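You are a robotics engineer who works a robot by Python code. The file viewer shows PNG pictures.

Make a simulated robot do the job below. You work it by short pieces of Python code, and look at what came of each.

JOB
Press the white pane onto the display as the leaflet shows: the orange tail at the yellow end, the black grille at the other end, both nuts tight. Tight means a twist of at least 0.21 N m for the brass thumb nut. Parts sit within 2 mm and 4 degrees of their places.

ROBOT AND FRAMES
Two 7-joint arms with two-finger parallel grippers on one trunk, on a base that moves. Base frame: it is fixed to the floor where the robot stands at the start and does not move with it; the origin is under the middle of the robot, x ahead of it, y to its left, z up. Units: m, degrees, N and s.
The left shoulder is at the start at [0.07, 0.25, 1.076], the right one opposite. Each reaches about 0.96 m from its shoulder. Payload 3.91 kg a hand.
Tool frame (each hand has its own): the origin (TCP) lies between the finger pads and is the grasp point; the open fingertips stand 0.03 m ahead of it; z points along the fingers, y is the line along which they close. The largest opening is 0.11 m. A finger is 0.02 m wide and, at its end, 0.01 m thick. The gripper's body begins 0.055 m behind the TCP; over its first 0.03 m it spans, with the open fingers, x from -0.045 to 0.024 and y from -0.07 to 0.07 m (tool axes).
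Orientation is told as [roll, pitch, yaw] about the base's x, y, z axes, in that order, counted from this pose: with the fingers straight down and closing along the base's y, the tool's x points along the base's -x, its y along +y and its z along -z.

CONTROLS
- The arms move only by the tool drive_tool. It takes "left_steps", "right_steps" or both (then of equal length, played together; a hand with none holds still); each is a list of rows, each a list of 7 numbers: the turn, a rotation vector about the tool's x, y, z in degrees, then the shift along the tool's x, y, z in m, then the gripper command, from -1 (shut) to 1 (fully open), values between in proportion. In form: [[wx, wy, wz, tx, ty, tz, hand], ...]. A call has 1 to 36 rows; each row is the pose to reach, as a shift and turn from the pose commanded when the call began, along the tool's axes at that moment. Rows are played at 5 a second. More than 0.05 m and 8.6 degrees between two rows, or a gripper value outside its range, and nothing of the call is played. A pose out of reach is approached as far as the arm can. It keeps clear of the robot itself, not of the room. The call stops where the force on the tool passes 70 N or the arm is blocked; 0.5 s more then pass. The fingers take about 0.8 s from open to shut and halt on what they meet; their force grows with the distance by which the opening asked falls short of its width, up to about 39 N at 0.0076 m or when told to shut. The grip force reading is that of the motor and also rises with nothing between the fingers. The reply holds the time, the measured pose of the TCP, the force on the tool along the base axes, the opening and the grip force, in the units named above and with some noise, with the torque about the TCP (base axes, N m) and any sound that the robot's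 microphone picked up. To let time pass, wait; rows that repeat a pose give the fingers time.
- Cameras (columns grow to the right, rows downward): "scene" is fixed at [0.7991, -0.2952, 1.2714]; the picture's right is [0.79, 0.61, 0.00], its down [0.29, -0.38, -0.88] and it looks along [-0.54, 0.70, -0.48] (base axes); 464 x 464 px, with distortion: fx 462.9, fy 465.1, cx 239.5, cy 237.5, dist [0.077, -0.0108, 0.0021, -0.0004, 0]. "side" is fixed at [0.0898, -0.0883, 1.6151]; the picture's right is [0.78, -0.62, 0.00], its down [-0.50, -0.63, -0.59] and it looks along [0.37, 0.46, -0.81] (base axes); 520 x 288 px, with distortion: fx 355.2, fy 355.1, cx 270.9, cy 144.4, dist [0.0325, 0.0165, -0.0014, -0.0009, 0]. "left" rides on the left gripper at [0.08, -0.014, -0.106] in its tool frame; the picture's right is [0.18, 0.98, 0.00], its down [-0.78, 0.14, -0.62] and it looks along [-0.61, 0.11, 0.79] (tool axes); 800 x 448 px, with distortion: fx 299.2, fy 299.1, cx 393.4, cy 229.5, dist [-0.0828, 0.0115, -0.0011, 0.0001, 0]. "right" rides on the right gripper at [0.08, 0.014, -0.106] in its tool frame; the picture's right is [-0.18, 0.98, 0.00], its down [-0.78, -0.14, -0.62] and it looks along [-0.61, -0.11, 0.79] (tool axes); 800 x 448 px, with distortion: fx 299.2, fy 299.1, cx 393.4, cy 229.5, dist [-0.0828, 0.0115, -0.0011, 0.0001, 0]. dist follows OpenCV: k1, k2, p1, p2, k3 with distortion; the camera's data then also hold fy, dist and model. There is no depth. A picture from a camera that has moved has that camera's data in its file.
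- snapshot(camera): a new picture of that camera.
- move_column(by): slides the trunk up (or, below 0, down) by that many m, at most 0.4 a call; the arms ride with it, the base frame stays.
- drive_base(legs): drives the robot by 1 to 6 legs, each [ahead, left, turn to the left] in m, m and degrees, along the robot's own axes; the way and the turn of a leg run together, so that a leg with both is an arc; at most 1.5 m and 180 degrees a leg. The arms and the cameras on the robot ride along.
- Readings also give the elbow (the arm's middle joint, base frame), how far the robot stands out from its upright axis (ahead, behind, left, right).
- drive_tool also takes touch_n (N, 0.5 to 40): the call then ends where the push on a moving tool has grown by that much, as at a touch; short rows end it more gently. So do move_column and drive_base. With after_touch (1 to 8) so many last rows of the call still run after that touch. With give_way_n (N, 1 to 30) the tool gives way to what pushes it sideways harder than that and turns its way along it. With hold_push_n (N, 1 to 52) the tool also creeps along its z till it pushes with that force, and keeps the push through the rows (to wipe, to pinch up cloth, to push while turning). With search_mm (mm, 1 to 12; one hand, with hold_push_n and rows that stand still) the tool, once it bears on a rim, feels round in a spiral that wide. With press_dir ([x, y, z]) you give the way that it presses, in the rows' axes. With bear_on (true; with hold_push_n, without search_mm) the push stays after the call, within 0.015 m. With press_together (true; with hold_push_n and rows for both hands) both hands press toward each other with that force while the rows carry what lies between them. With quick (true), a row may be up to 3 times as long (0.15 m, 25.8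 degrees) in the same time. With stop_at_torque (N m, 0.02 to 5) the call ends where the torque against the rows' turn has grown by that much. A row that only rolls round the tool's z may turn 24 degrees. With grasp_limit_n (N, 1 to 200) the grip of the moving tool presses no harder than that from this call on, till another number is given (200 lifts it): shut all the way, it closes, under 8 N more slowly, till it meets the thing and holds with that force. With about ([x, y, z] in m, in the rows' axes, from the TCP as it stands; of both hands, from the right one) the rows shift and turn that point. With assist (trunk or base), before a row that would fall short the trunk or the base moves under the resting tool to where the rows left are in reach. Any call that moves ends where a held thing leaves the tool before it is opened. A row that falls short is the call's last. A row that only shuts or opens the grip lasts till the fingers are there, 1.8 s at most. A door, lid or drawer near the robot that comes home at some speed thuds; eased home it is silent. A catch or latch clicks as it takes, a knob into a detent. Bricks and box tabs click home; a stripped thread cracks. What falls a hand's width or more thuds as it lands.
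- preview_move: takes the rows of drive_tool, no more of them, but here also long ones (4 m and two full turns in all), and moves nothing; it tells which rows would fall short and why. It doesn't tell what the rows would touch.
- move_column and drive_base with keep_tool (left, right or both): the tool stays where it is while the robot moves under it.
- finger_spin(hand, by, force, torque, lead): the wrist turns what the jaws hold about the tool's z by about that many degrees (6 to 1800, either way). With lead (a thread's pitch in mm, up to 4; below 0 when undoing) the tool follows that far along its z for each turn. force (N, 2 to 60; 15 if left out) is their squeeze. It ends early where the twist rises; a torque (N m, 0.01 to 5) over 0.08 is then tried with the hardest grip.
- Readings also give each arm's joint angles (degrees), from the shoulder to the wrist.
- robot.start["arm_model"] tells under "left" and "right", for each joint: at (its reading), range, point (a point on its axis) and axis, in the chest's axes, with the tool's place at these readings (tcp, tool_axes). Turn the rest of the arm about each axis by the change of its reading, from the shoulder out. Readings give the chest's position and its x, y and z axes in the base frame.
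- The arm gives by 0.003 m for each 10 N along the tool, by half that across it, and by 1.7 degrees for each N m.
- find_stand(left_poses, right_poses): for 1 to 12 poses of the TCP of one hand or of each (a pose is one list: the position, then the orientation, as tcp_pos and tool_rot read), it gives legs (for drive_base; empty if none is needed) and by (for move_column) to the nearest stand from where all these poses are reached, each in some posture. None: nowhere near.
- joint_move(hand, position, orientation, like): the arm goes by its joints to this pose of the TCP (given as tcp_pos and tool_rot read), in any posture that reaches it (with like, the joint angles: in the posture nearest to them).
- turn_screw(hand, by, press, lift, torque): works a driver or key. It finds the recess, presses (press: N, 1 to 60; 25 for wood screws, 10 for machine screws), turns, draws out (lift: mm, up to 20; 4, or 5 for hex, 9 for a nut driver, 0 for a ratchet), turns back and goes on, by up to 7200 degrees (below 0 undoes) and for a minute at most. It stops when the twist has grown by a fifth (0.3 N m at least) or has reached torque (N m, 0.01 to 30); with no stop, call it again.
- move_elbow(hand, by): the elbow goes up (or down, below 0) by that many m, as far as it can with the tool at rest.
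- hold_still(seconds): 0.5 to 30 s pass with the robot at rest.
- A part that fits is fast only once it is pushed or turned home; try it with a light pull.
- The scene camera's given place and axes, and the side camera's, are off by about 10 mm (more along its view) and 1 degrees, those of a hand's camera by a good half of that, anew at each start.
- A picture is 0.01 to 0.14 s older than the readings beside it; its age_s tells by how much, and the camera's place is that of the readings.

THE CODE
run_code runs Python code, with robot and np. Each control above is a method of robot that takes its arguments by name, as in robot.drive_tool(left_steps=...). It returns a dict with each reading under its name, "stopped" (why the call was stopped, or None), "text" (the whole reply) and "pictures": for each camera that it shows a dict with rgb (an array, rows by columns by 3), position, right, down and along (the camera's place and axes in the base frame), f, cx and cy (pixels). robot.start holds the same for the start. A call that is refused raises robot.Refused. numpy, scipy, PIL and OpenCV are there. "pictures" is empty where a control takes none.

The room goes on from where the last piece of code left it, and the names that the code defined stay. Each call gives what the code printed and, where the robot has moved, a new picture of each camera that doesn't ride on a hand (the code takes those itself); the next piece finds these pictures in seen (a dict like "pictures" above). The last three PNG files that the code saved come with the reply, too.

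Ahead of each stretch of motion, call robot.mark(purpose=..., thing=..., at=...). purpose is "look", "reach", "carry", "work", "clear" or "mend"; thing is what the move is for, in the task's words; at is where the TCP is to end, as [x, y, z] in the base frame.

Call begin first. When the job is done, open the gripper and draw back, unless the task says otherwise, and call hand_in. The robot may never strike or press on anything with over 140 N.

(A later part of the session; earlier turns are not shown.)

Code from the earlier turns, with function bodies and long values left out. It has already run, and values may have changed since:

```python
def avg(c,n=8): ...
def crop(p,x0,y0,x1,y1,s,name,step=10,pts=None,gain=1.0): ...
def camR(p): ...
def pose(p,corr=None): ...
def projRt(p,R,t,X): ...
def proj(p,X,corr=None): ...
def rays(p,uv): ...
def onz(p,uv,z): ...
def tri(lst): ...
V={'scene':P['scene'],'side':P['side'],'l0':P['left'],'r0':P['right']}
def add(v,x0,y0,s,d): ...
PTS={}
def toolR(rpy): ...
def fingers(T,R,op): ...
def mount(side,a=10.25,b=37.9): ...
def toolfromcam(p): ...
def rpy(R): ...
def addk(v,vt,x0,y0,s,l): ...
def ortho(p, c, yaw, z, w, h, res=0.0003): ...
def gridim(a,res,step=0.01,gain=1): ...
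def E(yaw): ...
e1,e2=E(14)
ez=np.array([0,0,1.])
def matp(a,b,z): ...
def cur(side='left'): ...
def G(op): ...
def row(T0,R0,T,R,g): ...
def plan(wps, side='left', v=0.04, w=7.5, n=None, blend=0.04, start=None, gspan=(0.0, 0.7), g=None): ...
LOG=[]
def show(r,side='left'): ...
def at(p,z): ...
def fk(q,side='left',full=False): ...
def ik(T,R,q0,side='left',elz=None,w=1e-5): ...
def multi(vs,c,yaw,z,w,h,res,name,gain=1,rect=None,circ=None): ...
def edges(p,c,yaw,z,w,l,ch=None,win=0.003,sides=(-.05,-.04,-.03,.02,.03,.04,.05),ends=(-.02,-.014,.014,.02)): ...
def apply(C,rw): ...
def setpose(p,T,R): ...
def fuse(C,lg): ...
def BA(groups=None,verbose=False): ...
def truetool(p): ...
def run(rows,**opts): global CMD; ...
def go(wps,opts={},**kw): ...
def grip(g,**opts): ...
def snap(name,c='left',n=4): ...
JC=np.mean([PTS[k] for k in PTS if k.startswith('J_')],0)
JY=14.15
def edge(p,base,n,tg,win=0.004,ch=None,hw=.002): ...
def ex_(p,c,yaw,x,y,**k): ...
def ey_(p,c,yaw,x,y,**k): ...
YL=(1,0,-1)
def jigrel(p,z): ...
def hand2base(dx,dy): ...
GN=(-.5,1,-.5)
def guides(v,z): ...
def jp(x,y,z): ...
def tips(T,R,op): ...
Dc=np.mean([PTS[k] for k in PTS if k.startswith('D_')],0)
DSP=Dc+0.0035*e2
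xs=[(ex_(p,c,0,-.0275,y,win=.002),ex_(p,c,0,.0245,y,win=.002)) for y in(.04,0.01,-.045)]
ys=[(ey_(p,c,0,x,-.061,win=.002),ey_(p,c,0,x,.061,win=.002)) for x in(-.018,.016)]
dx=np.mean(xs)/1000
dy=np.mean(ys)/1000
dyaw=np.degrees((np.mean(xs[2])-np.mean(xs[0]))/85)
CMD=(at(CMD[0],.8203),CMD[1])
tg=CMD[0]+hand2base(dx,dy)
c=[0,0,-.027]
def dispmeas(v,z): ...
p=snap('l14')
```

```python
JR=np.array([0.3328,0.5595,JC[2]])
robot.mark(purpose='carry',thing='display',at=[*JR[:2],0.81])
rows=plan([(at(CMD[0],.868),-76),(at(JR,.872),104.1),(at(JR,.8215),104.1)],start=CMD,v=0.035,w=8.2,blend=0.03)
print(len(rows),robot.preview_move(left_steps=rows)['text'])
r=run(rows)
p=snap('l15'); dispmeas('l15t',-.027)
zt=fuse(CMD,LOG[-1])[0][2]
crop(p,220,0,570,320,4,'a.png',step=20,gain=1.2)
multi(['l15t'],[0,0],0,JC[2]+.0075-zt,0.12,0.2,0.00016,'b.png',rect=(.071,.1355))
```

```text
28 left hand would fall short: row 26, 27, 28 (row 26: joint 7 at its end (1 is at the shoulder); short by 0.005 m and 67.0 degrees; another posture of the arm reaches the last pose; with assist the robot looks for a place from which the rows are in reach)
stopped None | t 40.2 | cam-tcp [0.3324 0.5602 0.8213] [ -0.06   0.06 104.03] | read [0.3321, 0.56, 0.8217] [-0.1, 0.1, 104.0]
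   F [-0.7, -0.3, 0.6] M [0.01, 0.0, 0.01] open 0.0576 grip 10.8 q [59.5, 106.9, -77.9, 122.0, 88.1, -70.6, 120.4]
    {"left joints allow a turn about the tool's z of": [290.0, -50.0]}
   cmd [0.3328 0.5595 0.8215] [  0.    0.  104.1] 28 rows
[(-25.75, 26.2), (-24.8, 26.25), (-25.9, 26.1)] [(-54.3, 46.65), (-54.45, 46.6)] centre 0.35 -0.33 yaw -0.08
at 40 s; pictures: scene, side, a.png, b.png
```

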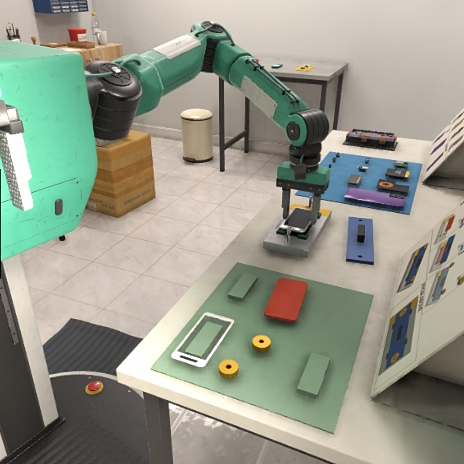

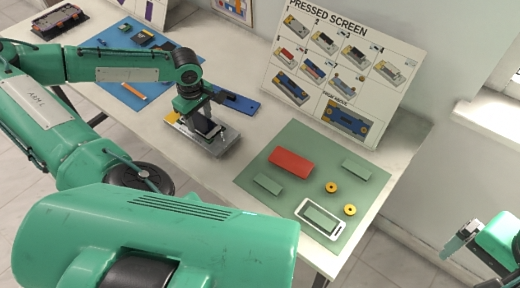

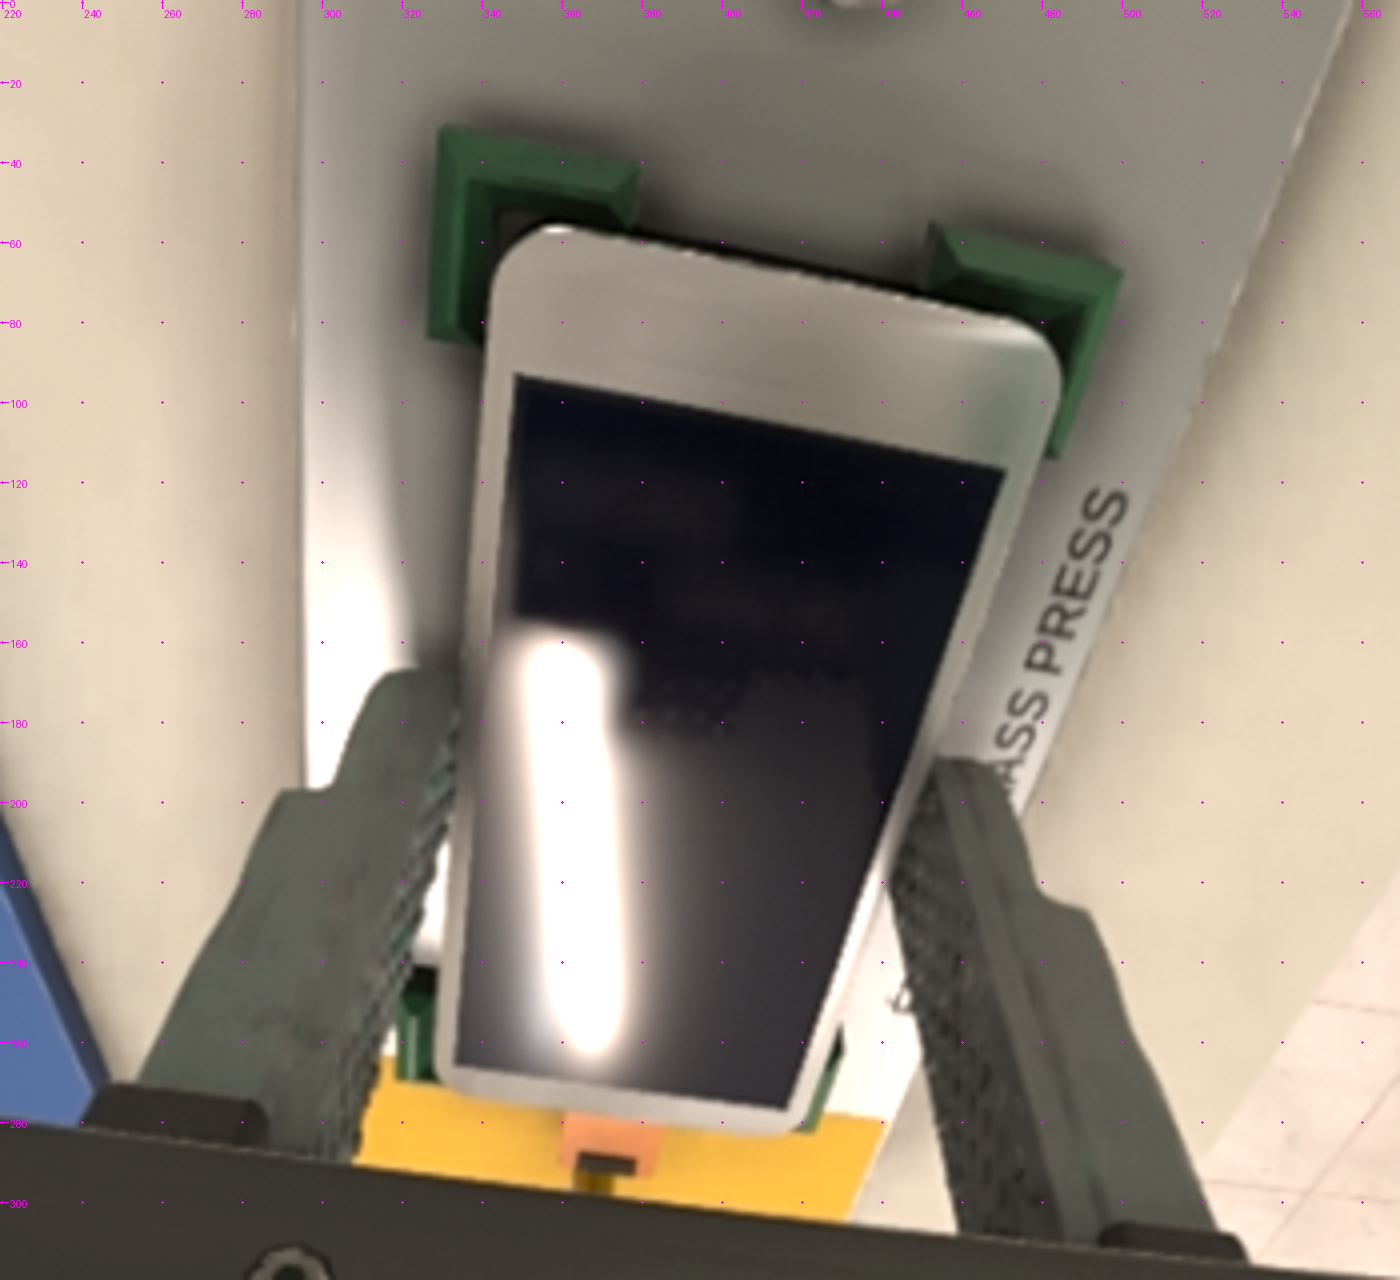

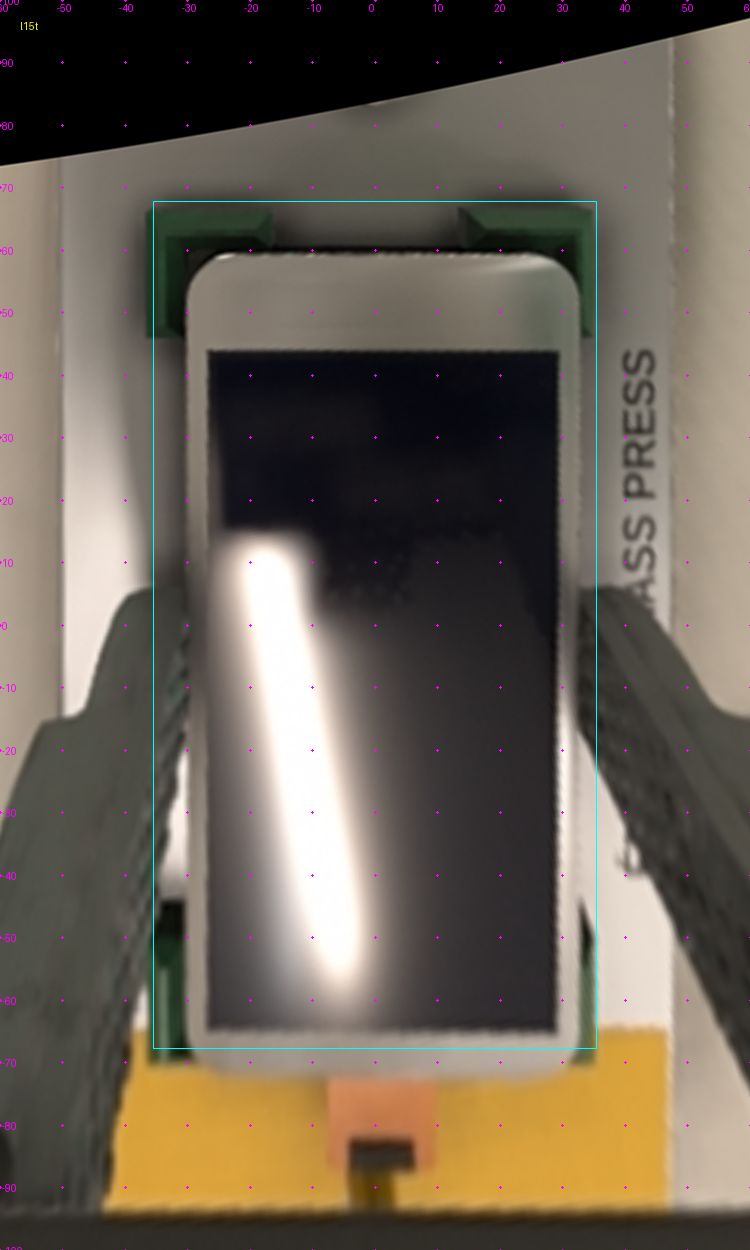

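```python
def guides2(v,z,ox=0,oy=0):
    p=V[v]; c=[0,0,z]
    a=(ex_(p,c,0,ox-.0355,oy+.058,win=.0015,ch=GN),ex_(p,c,0,ox+.0355,oy+.058,win=.0015,ch=GN))
    b=[ey_(p,c,0,ox+x,oy+.0678,win=.0015) for x in(-.024,.024)]
    b2=[ey_(p,c,0,ox+x,oy+.0678,win=.0015,ch=GN) for x in(-.024,.024)]
    f=(ex_(p,c,0,ox-.0355,oy-.058,win=.0015,ch=GN,hw=.004),ex_(p,c,0,ox+.0355,oy-.058,win=.0015,ch=GN,hw=.004))
    c=[0,0,z+.003]
    rd=[ey_(p,c,0,ox+x,oy+.064,win=.001) for x in(-.024,.024)]
    print(v,'near x',a,np.mean(a).round(2),'far x',f,np.mean(f).round(2),'outer y',b,b2,'ridge y',rd)
guides2('l8t',-.0252,0,.0004); guides2('l9t',-.0252); guides2('l11t',-.0252)
guides2('l15t',JC[2]+.0075-zt,-.0006,-.001)
multi(['l15t'],[0,0.058],0,JC[2]+.0075-zt,0.09,0.03,0.00006,'a.png',gain=2.5)
multi(['l15t'],[0,-0.058],0,JC[2]+.0075-zt,0.09,0.04,0.00006,'b.png',gain=1.5)
p=V['l15t']; c=[0,0,JC[2]-zt]
print([ex_(p,c,0,-.052,y,win=.002) for y in(.07,.05,.03,.01,-.01)],[ex_(p,c,0,.051,y,win=.002) for y in(.08,.06,.03,.01)],[ex_(p,c,0,.051,y,win=.002,ch=YL) for y in(-.075,-.09)],[ey_(p,c,0,x,-.07,ch=YL,hw=.0008) for x in(-.038,.043,.047)])
```

```text
l8t near x (-35.2, 35.65) 0.22 far x (-35.3, 35.15) -0.07 outer y [68.35, 68.3] [67.95, 68.0] ridge y [64.2, 64.3]
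l9t near x (-35.25, 35.6) 0.18 far x (-35.45, 35.2) -0.12 outer y [67.9, 67.8] [67.5, 67.45] ridge y [63.75, 63.8]
l11t near x (-35.45, 35.4) -0.03 far x (-34.8, 35.0) 0.1 outer y [67.5, 67.8] [67.15, 67.5] ridge y [63.5, 63.8]
l15t near x (-36.6, 35.0) -0.8 far x (-36.25, 35.2) -0.52 outer y [67.7, 66.65] [66.25, 66.45] ridge y [62.75, 63.0]
[-51.95, -52.0, -51.8, -51.8, -51.75] [51.15, 51.25, 50.15, 50.35] [50.1, 50.2] [-72.65, -72.8, -72.55]
at 40 s; pictures: a.png, b.png
```

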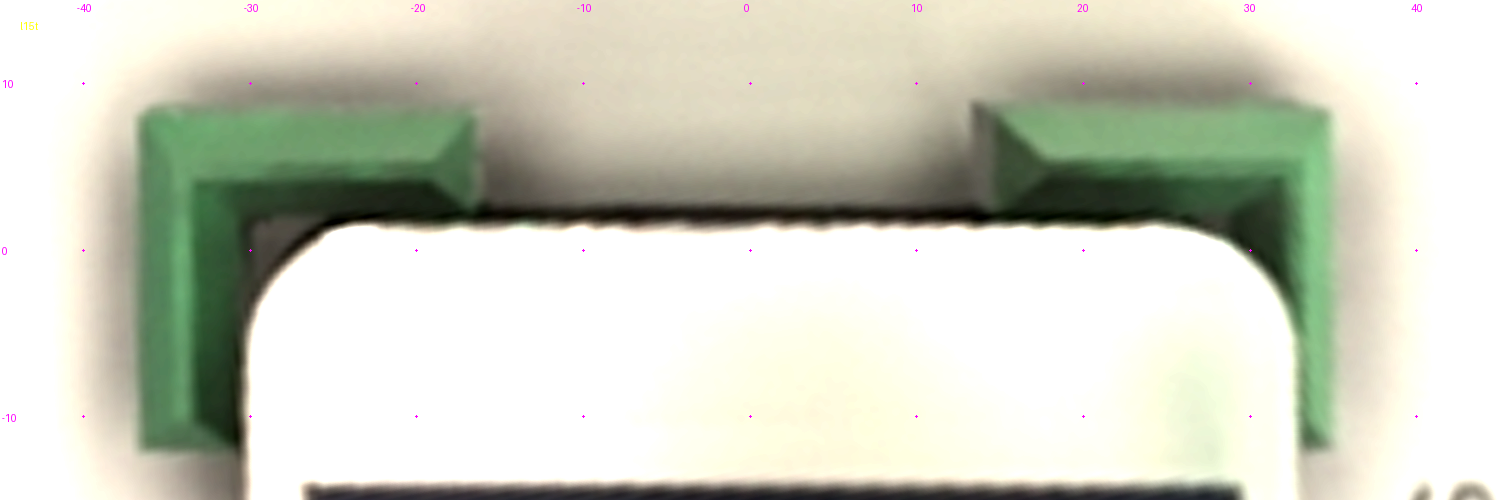

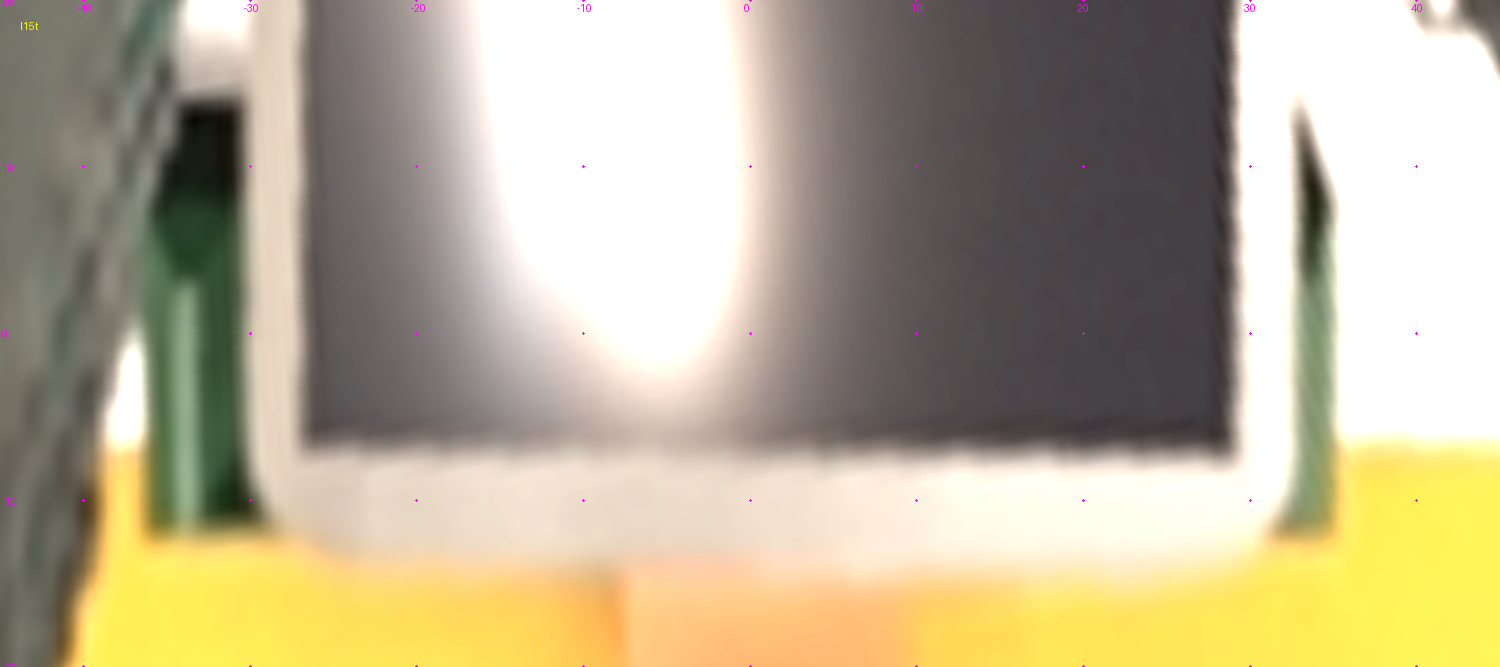

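```python
tg=CMD[0]+hand2base(-.0009,-.0006); yw=104.1+0.3
r=go([(at(tg,.8195),yw),(at(tg,.807),yw)],v=0.002,blend=0.001,opts=dict(touch_n=3))
zt=CMD[0][2]; CMD=(at(tg,zt),toolR([0,0,yw]))
p=snap('l16'); dispmeas('l16t',-.027); guides2('l16t',JC[2]+.0075-zt)
crop(p,220,0,570,320,4,'a.png',step=20,gain=1.2)
p=snap('s1','scene',6); crop(p,255,180,340,260,10,'c.png')
```

```text
stopped stopped in row 7 (left hand): the force on the tool changed by as much as was asked; the commanded pose now lies on the row's line, as far along as the tool got | t 42.1 | cam-tcp [0.333  0.5627 0.8136] [ -0.12   0.04 104.47] | read [0.3327, 0.5617, 0.8143] [0.0, 0.1, 104.5]
   F [0.0, -1.3, -0.3] M [0.01, 0.0, -0.01] open 0.0576 grip 10.9 q [58.9, 106.4, -78.5, 121.4, 87.6, -69.6, 120.8]
    {"left joints allow a turn about the tool's z of": [290.0, -50.0], 'stopped in row 7 (left hand)': "the force on the tool changed by as much as was asked; the commanded pose now lies on the row's line, as far along as the tool got"}
   cmd [0.3328 0.5622 0.814 ] [ -0.06   0.07 104.48] 10 rows
[(-25.7, 26.2), (-24.8, 26.25), (-25.95, 26.1)] [(-54.65, 46.7), (-54.7, 46.6)] centre 0.35 -0.46 yaw -0.12
l16t near x (-35.2, 36.35) 0.57 far x (-35.8, 35.75) -0.02 outer y [67.35, 67.5] [67.55, 67.35] ridge y [64.0, 63.7]
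at 42 s; pictures: scene, side, a.png, c.png
```

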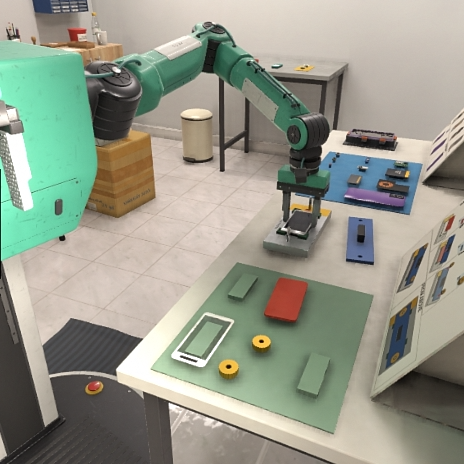

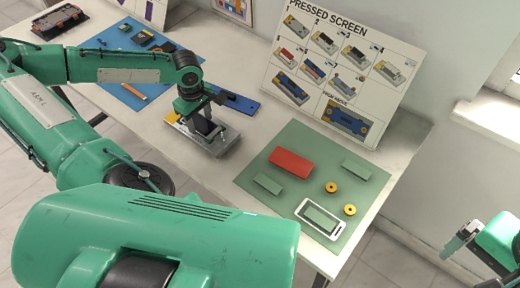

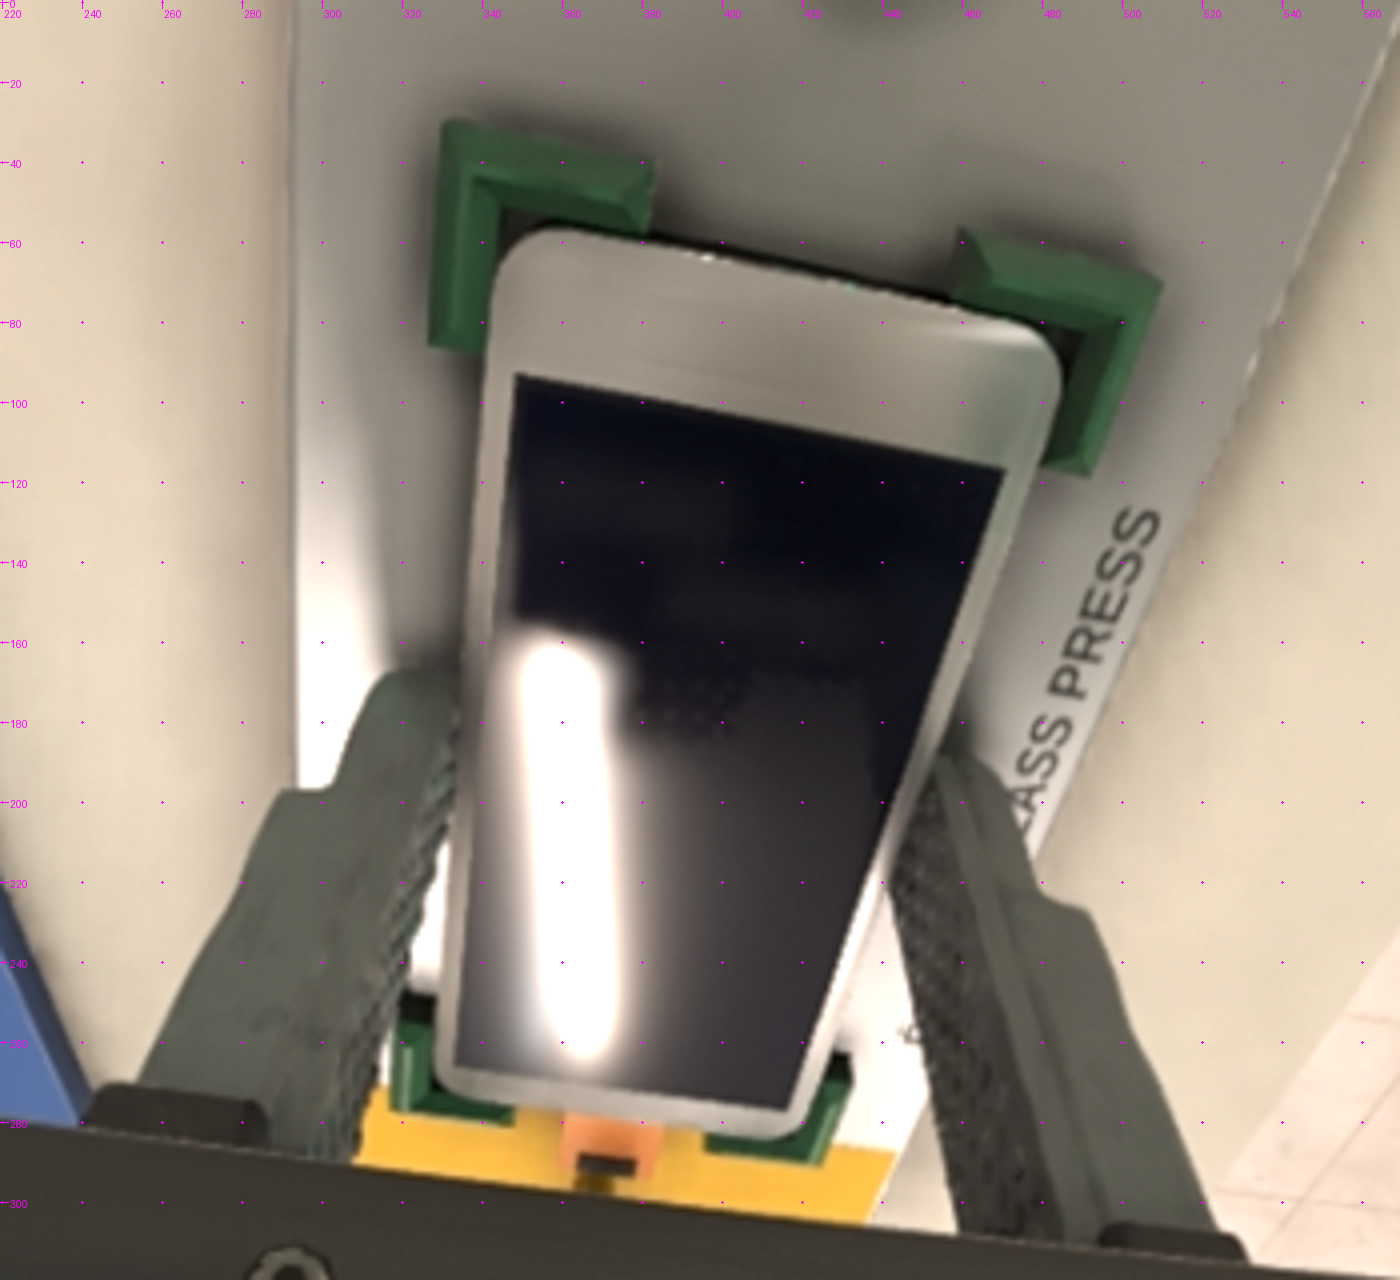

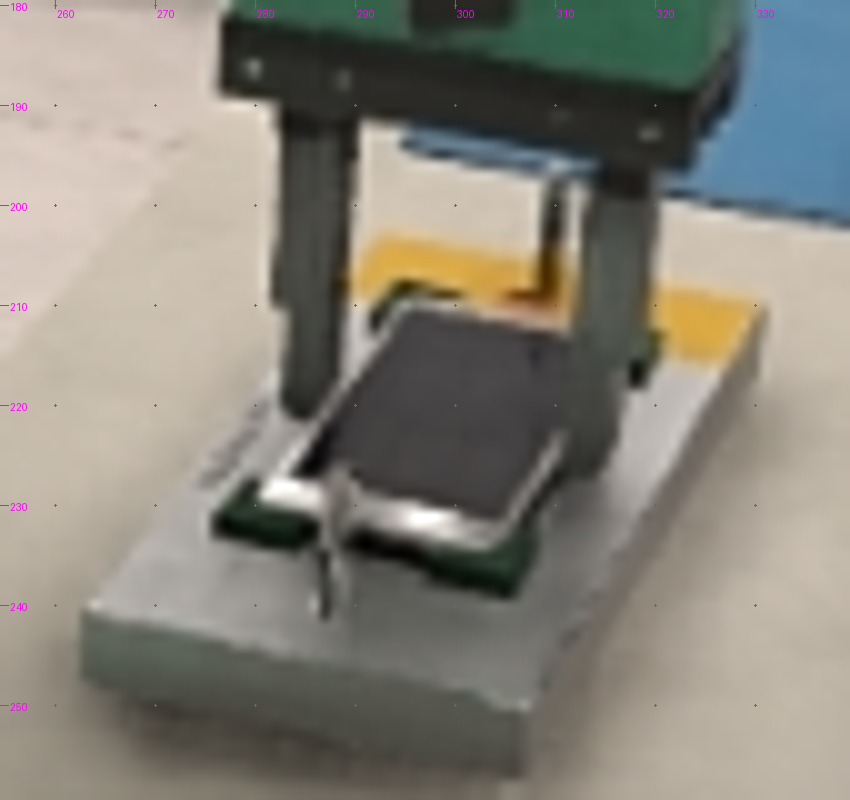

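```python
tg=CMD[0]+hand2base(0.0001,.0007); yw=104.35
rows=[[float(x) for x in row(*CMD,at(tg,z),toolR([0,0,yw]),-1)] for z in(.814,.8133,.812,.8107,.8094,.8082,.807)]
r=run(rows,touch_n=4)
zt=CMD[0][2]; CMD=(at(tg,zt),toolR([0,0,yw]))
p=snap('l17'); dispmeas('l17t',-.027); guides2('l17t',JC[2]+.0075-zt)
crop(p,220,0,570,320,4,'a.png',step=20,gain=1.2)
p=snap('s1','scene',6); crop(p,255,180,340,260,10,'c.png')
```

```text
stopped stopped in row 4 (left hand): the force on the tool changed by as much as was asked; the commanded pose now lies on the row's line, as far along as the tool got | t 43.4 | cam-tcp [0.3332 0.5624 0.814 ] [ -0.04  -0.03 104.67] | read [0.333, 0.5613, 0.8143] [0.0, 0.1, 104.5]
   F [-0.1, 0.0, 1.0] M [0.03, 0.02, 0.0] open 0.0576 grip 10.8 q [58.8, 106.4, -78.4, 121.5, 87.5, -69.7, 120.9]
    {"left joints allow a turn about the tool's z of": [290.0, -50.0], 'stopped in row 4 (left hand)': "the force on the tool changed by as much as was asked; the commanded pose now lies on the row's line, as far along as the tool got"}
   cmd [0.3331 0.5619 0.8142] [ -0.02   0.04 104.58] 7 rows
[(-25.7, 26.2), (-24.8, 26.25), (-25.95, 26.1)] [(-54.7, 46.7), (-54.7, 46.6)] centre 0.35 -0.48 yaw -0.12
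l17t near x (-35.05, 36.4) 0.68 far x (-35.45, 36.05) 0.3 outer y [68.6, 68.6] [67.0, 67.05] ridge y [63.5, 63.9]
at 43 s; pictures: scene, side, a.png, c.png
```

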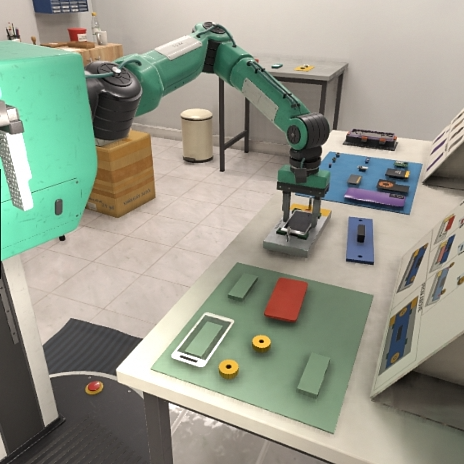

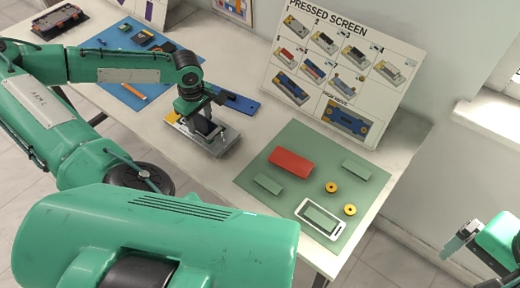

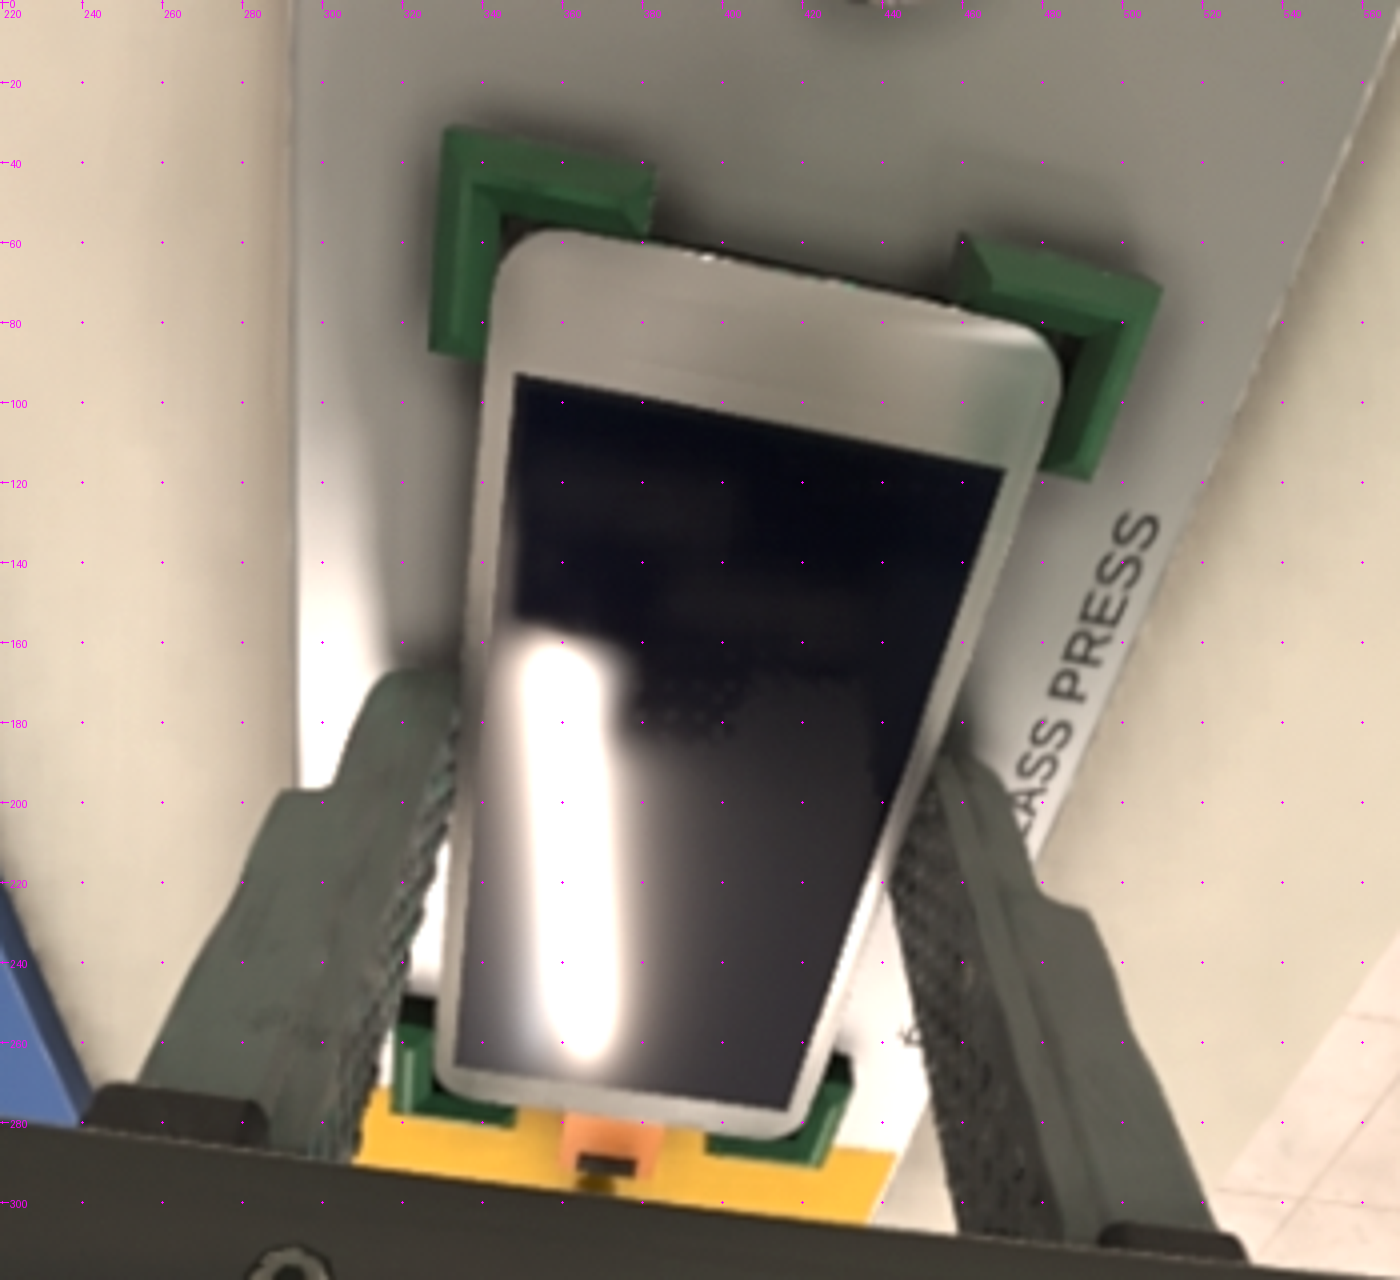

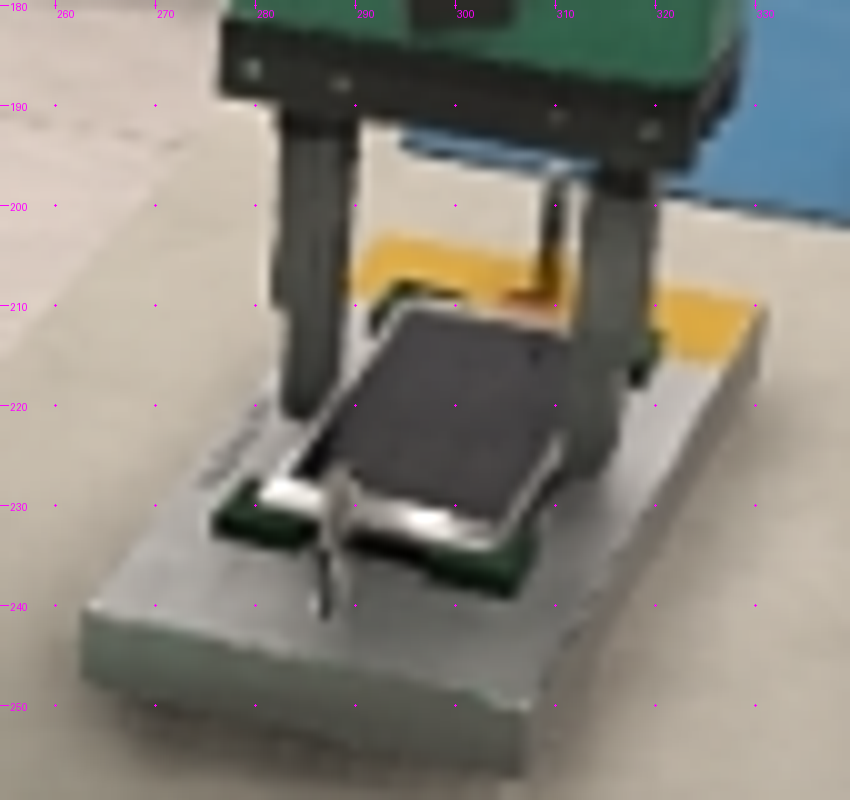

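```python
tg=CMD[0]+hand2base(0.00035,0.0); yw=104.42
rows=[[float(x) for x in row(*CMD,at(tg,z),toolR([0,0,yw]),-1)] for z in(.8145,.814,.813,.812,.8107,.8094,.8082,.807)]
r=run(rows,touch_n=5)
zt=CMD[0][2]; CMD=(at(tg,zt),toolR([0,0,yw]))
p=snap('l18'); dispmeas('l18t',-.027); guides2('l18t',JC[2]+.0088-zt)
crop(p,220,0,570,320,4,'a.png',step=20,gain=1.2)
p=snap('s1','scene',6); crop(p,255,180,340,260,10,'c.png')
```

```text
stopped stopped in row 5 (left hand): the force on the tool changed by as much as was asked; the commanded pose now lies on the row's line, as far along as the tool got | t 45.0 | cam-tcp [0.3329 0.5624 0.814 ] [ -0.07   0.   104.7 ] | read [0.3328, 0.5613, 0.8143] [-0.1, 0.1, 104.5]
   F [-0.4, 0.1, 1.0] M [0.01, 0.04, -0.01] open 0.0576 grip 10.8 q [58.7, 106.4, -78.4, 121.5, 87.6, -69.6, 120.9]
    {"left joints allow a turn about the tool's z of": [290.0, -50.0], 'stopped in row 5 (left hand)': "the force on the tool changed by as much as was asked; the commanded pose now lies on the row's line, as far along as the tool got"}
   cmd [0.3328 0.5618 0.8141] [ -0.09   0.05 104.6 ] 8 rows
[(-25.7, 26.2), (-24.8, 26.25), (-25.95, 26.15)] [(-54.65, 46.7), (-54.7, 46.6)] centre 0.36 -0.46 yaw -0.1
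l18t near x (-35.0, 36.1) 0.55 far x (-35.55, 35.35) -0.1 outer y [68.65, 68.65] [67.15, 67.15] ridge y [63.6, 63.65]
at 45 s; pictures: scene, side, a.png, c.png
```

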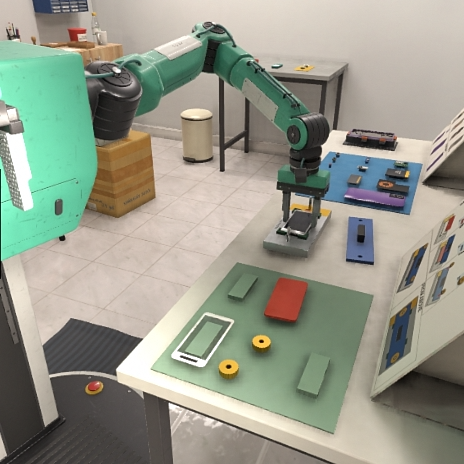

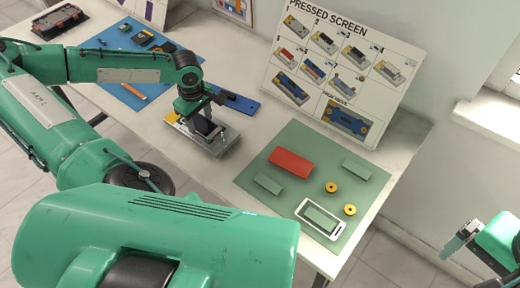

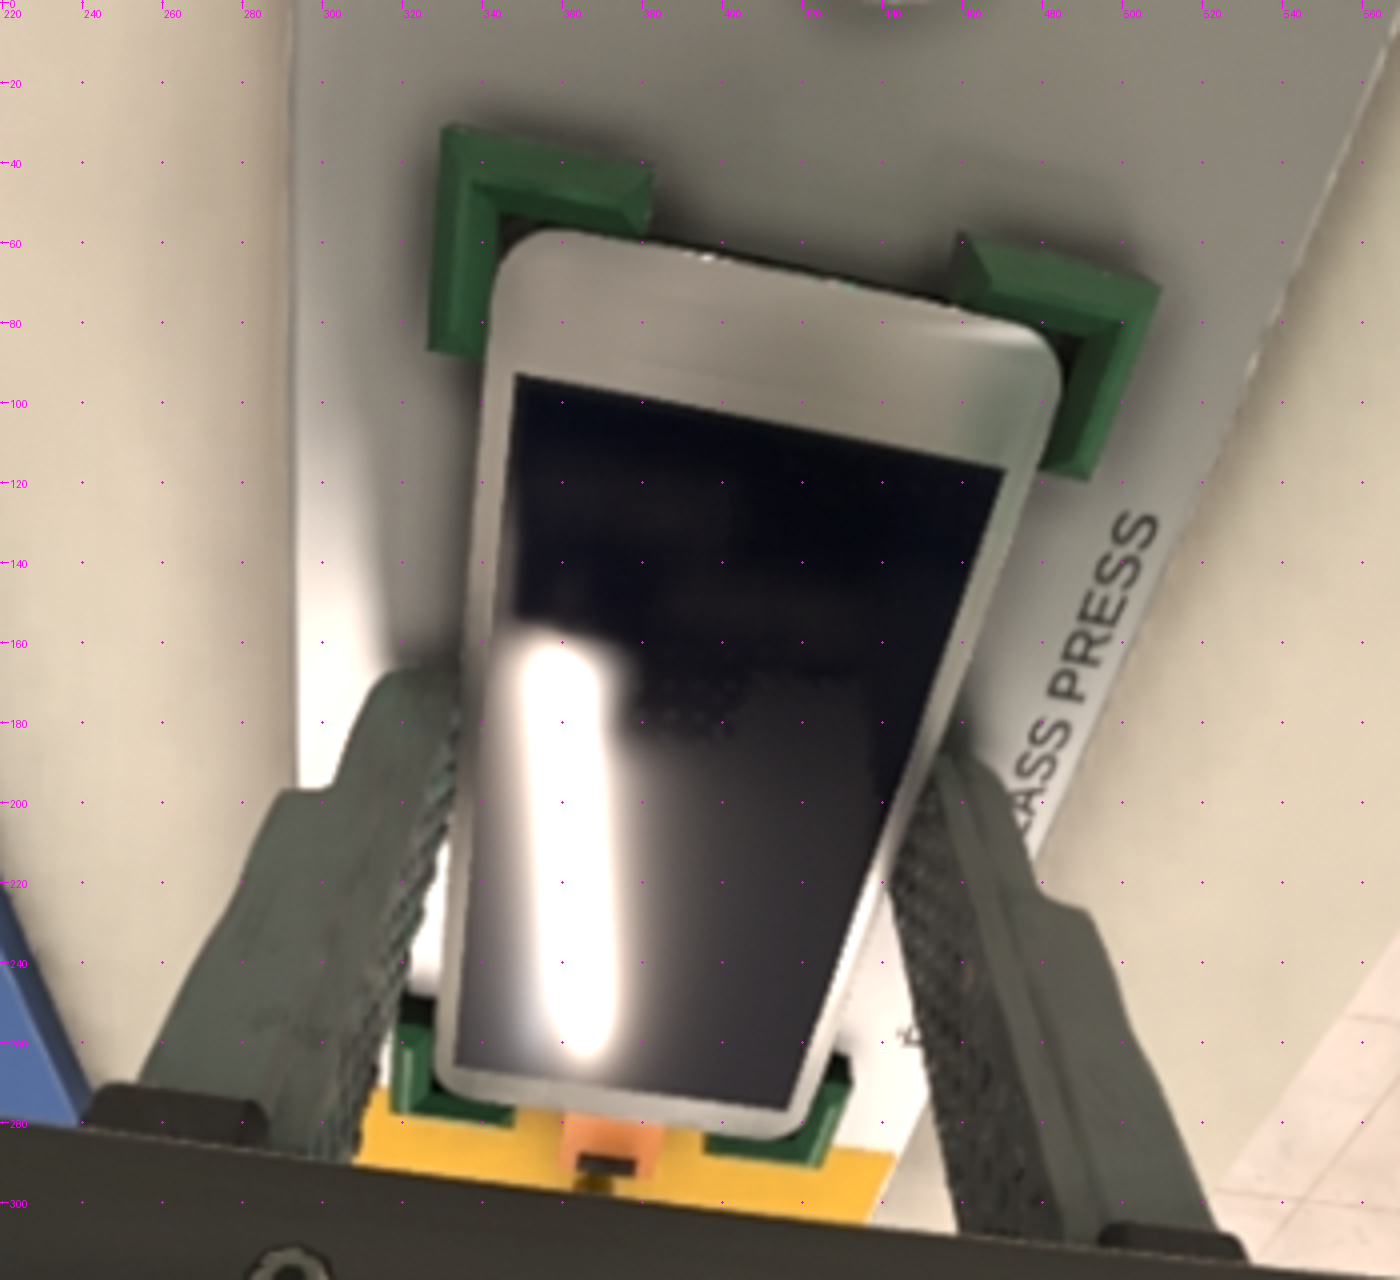

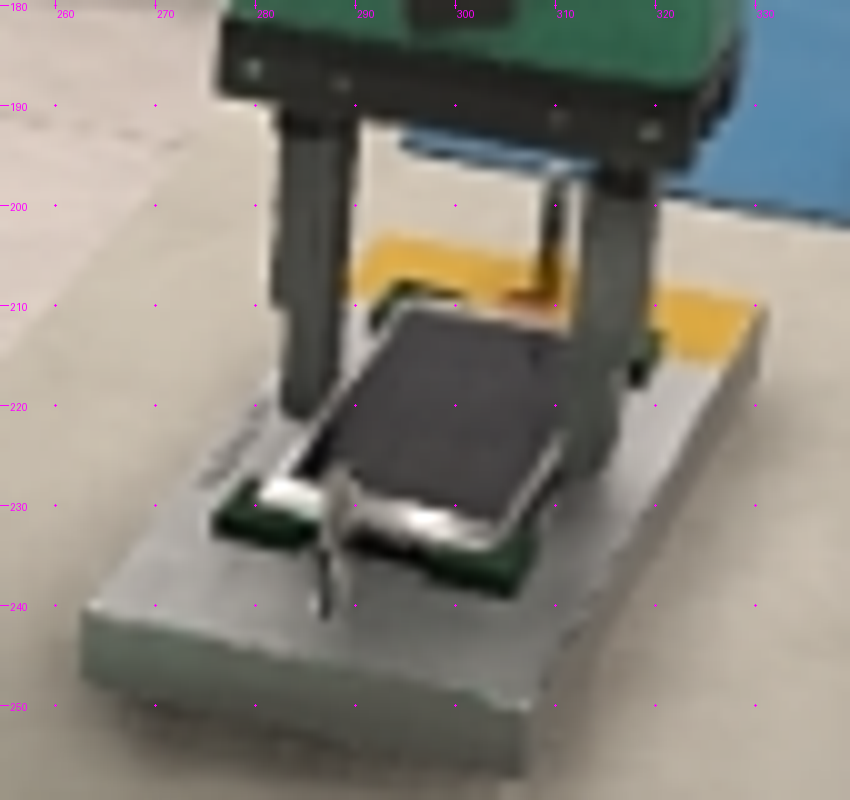

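```python
p=snap('s2','scene',16)
def jrect(h,w=.029,l0=-.061,l1=.061): return [jp(-w,l0,h),jp(w,l0,h),jp(w,l1,h),jp(-w,l1,h),jp(-w,l0,h)]
crop(p,265,200,330,250,20,'c.png',gain=1.2,pts=[proj(p,jrect(.0055,.026,-.047,.054))])
for h in(.004,.0055,.007,.0085):
    c=JC+ez*h; print(h,[ey_(p,c,JY,x,-.047,win=.006,hw=.004) for x in(-.018,.016)],[ey_(p,c,JY,x,.054,win=.006,hw=.004) for x in(-.016,0,)])
p=V['l18t']
guides('l9t',-.0252); guides('l18t',-.0281)
for v,z in(('l9t',-.0316),('l11t',-.0316),('l18t',-.0345)):
    p=V[v]; c=[0,0,z]; print(v,[ex_(p,c,0,-.051,y,win=.002) for y in(.06,.05,.03)],[ex_(p,c,0,.051,y,win=.002) for y in(.06,.05,.03)])
multi(['l11t'],[0,-.0],0,-.0316,0.12,0.2,0.00016,'a.png',rect=(.102,.138),gain=1.4)
multi(['l18t'],[0,-.0],0,-.0345,0.12,0.2,0.00016,'b.png',rect=(.102,.138),gain=1.4)
```

```text
0.004 [-52.25, -52.1] [59.1, 59.2]
0.0055 [-42.15, -42.1] [58.95, 59.0]
0.007 [-44.65, -44.45] [56.55, 56.9]
0.0085 [-47.3, -47.05] [53.45, 53.85]
l9t near outer x -35.35 35.7 inner x -29.15 29.5 outer y [67.9, 67.8] inner y [61.15, 61.2]
   ridge y near [63.8, 63.85] far [-64.65, -64.5] ridge x near -31.75 31.95 far -31.7 32.15
l18t near outer x -35.05 36.0 inner x -29.0 29.85 outer y [68.65, 68.65] inner y [61.1, 61.1]
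   ridge y near [63.8, 64.2] far [-64.25, -64.75] ridge x near -32.45 32.3 far -31.9 31.6
l9t [-51.2, -51.4, -50.9] [50.8, 50.85, 51.65]
l11t [-51.5, -51.5, -50.95] [50.7, 50.7, 50.95]
l18t [-49.9, -49.7, -49.85] [51.6, 51.4, 50.35]
at 45 s; pictures: c.png, a.png, b.png
```

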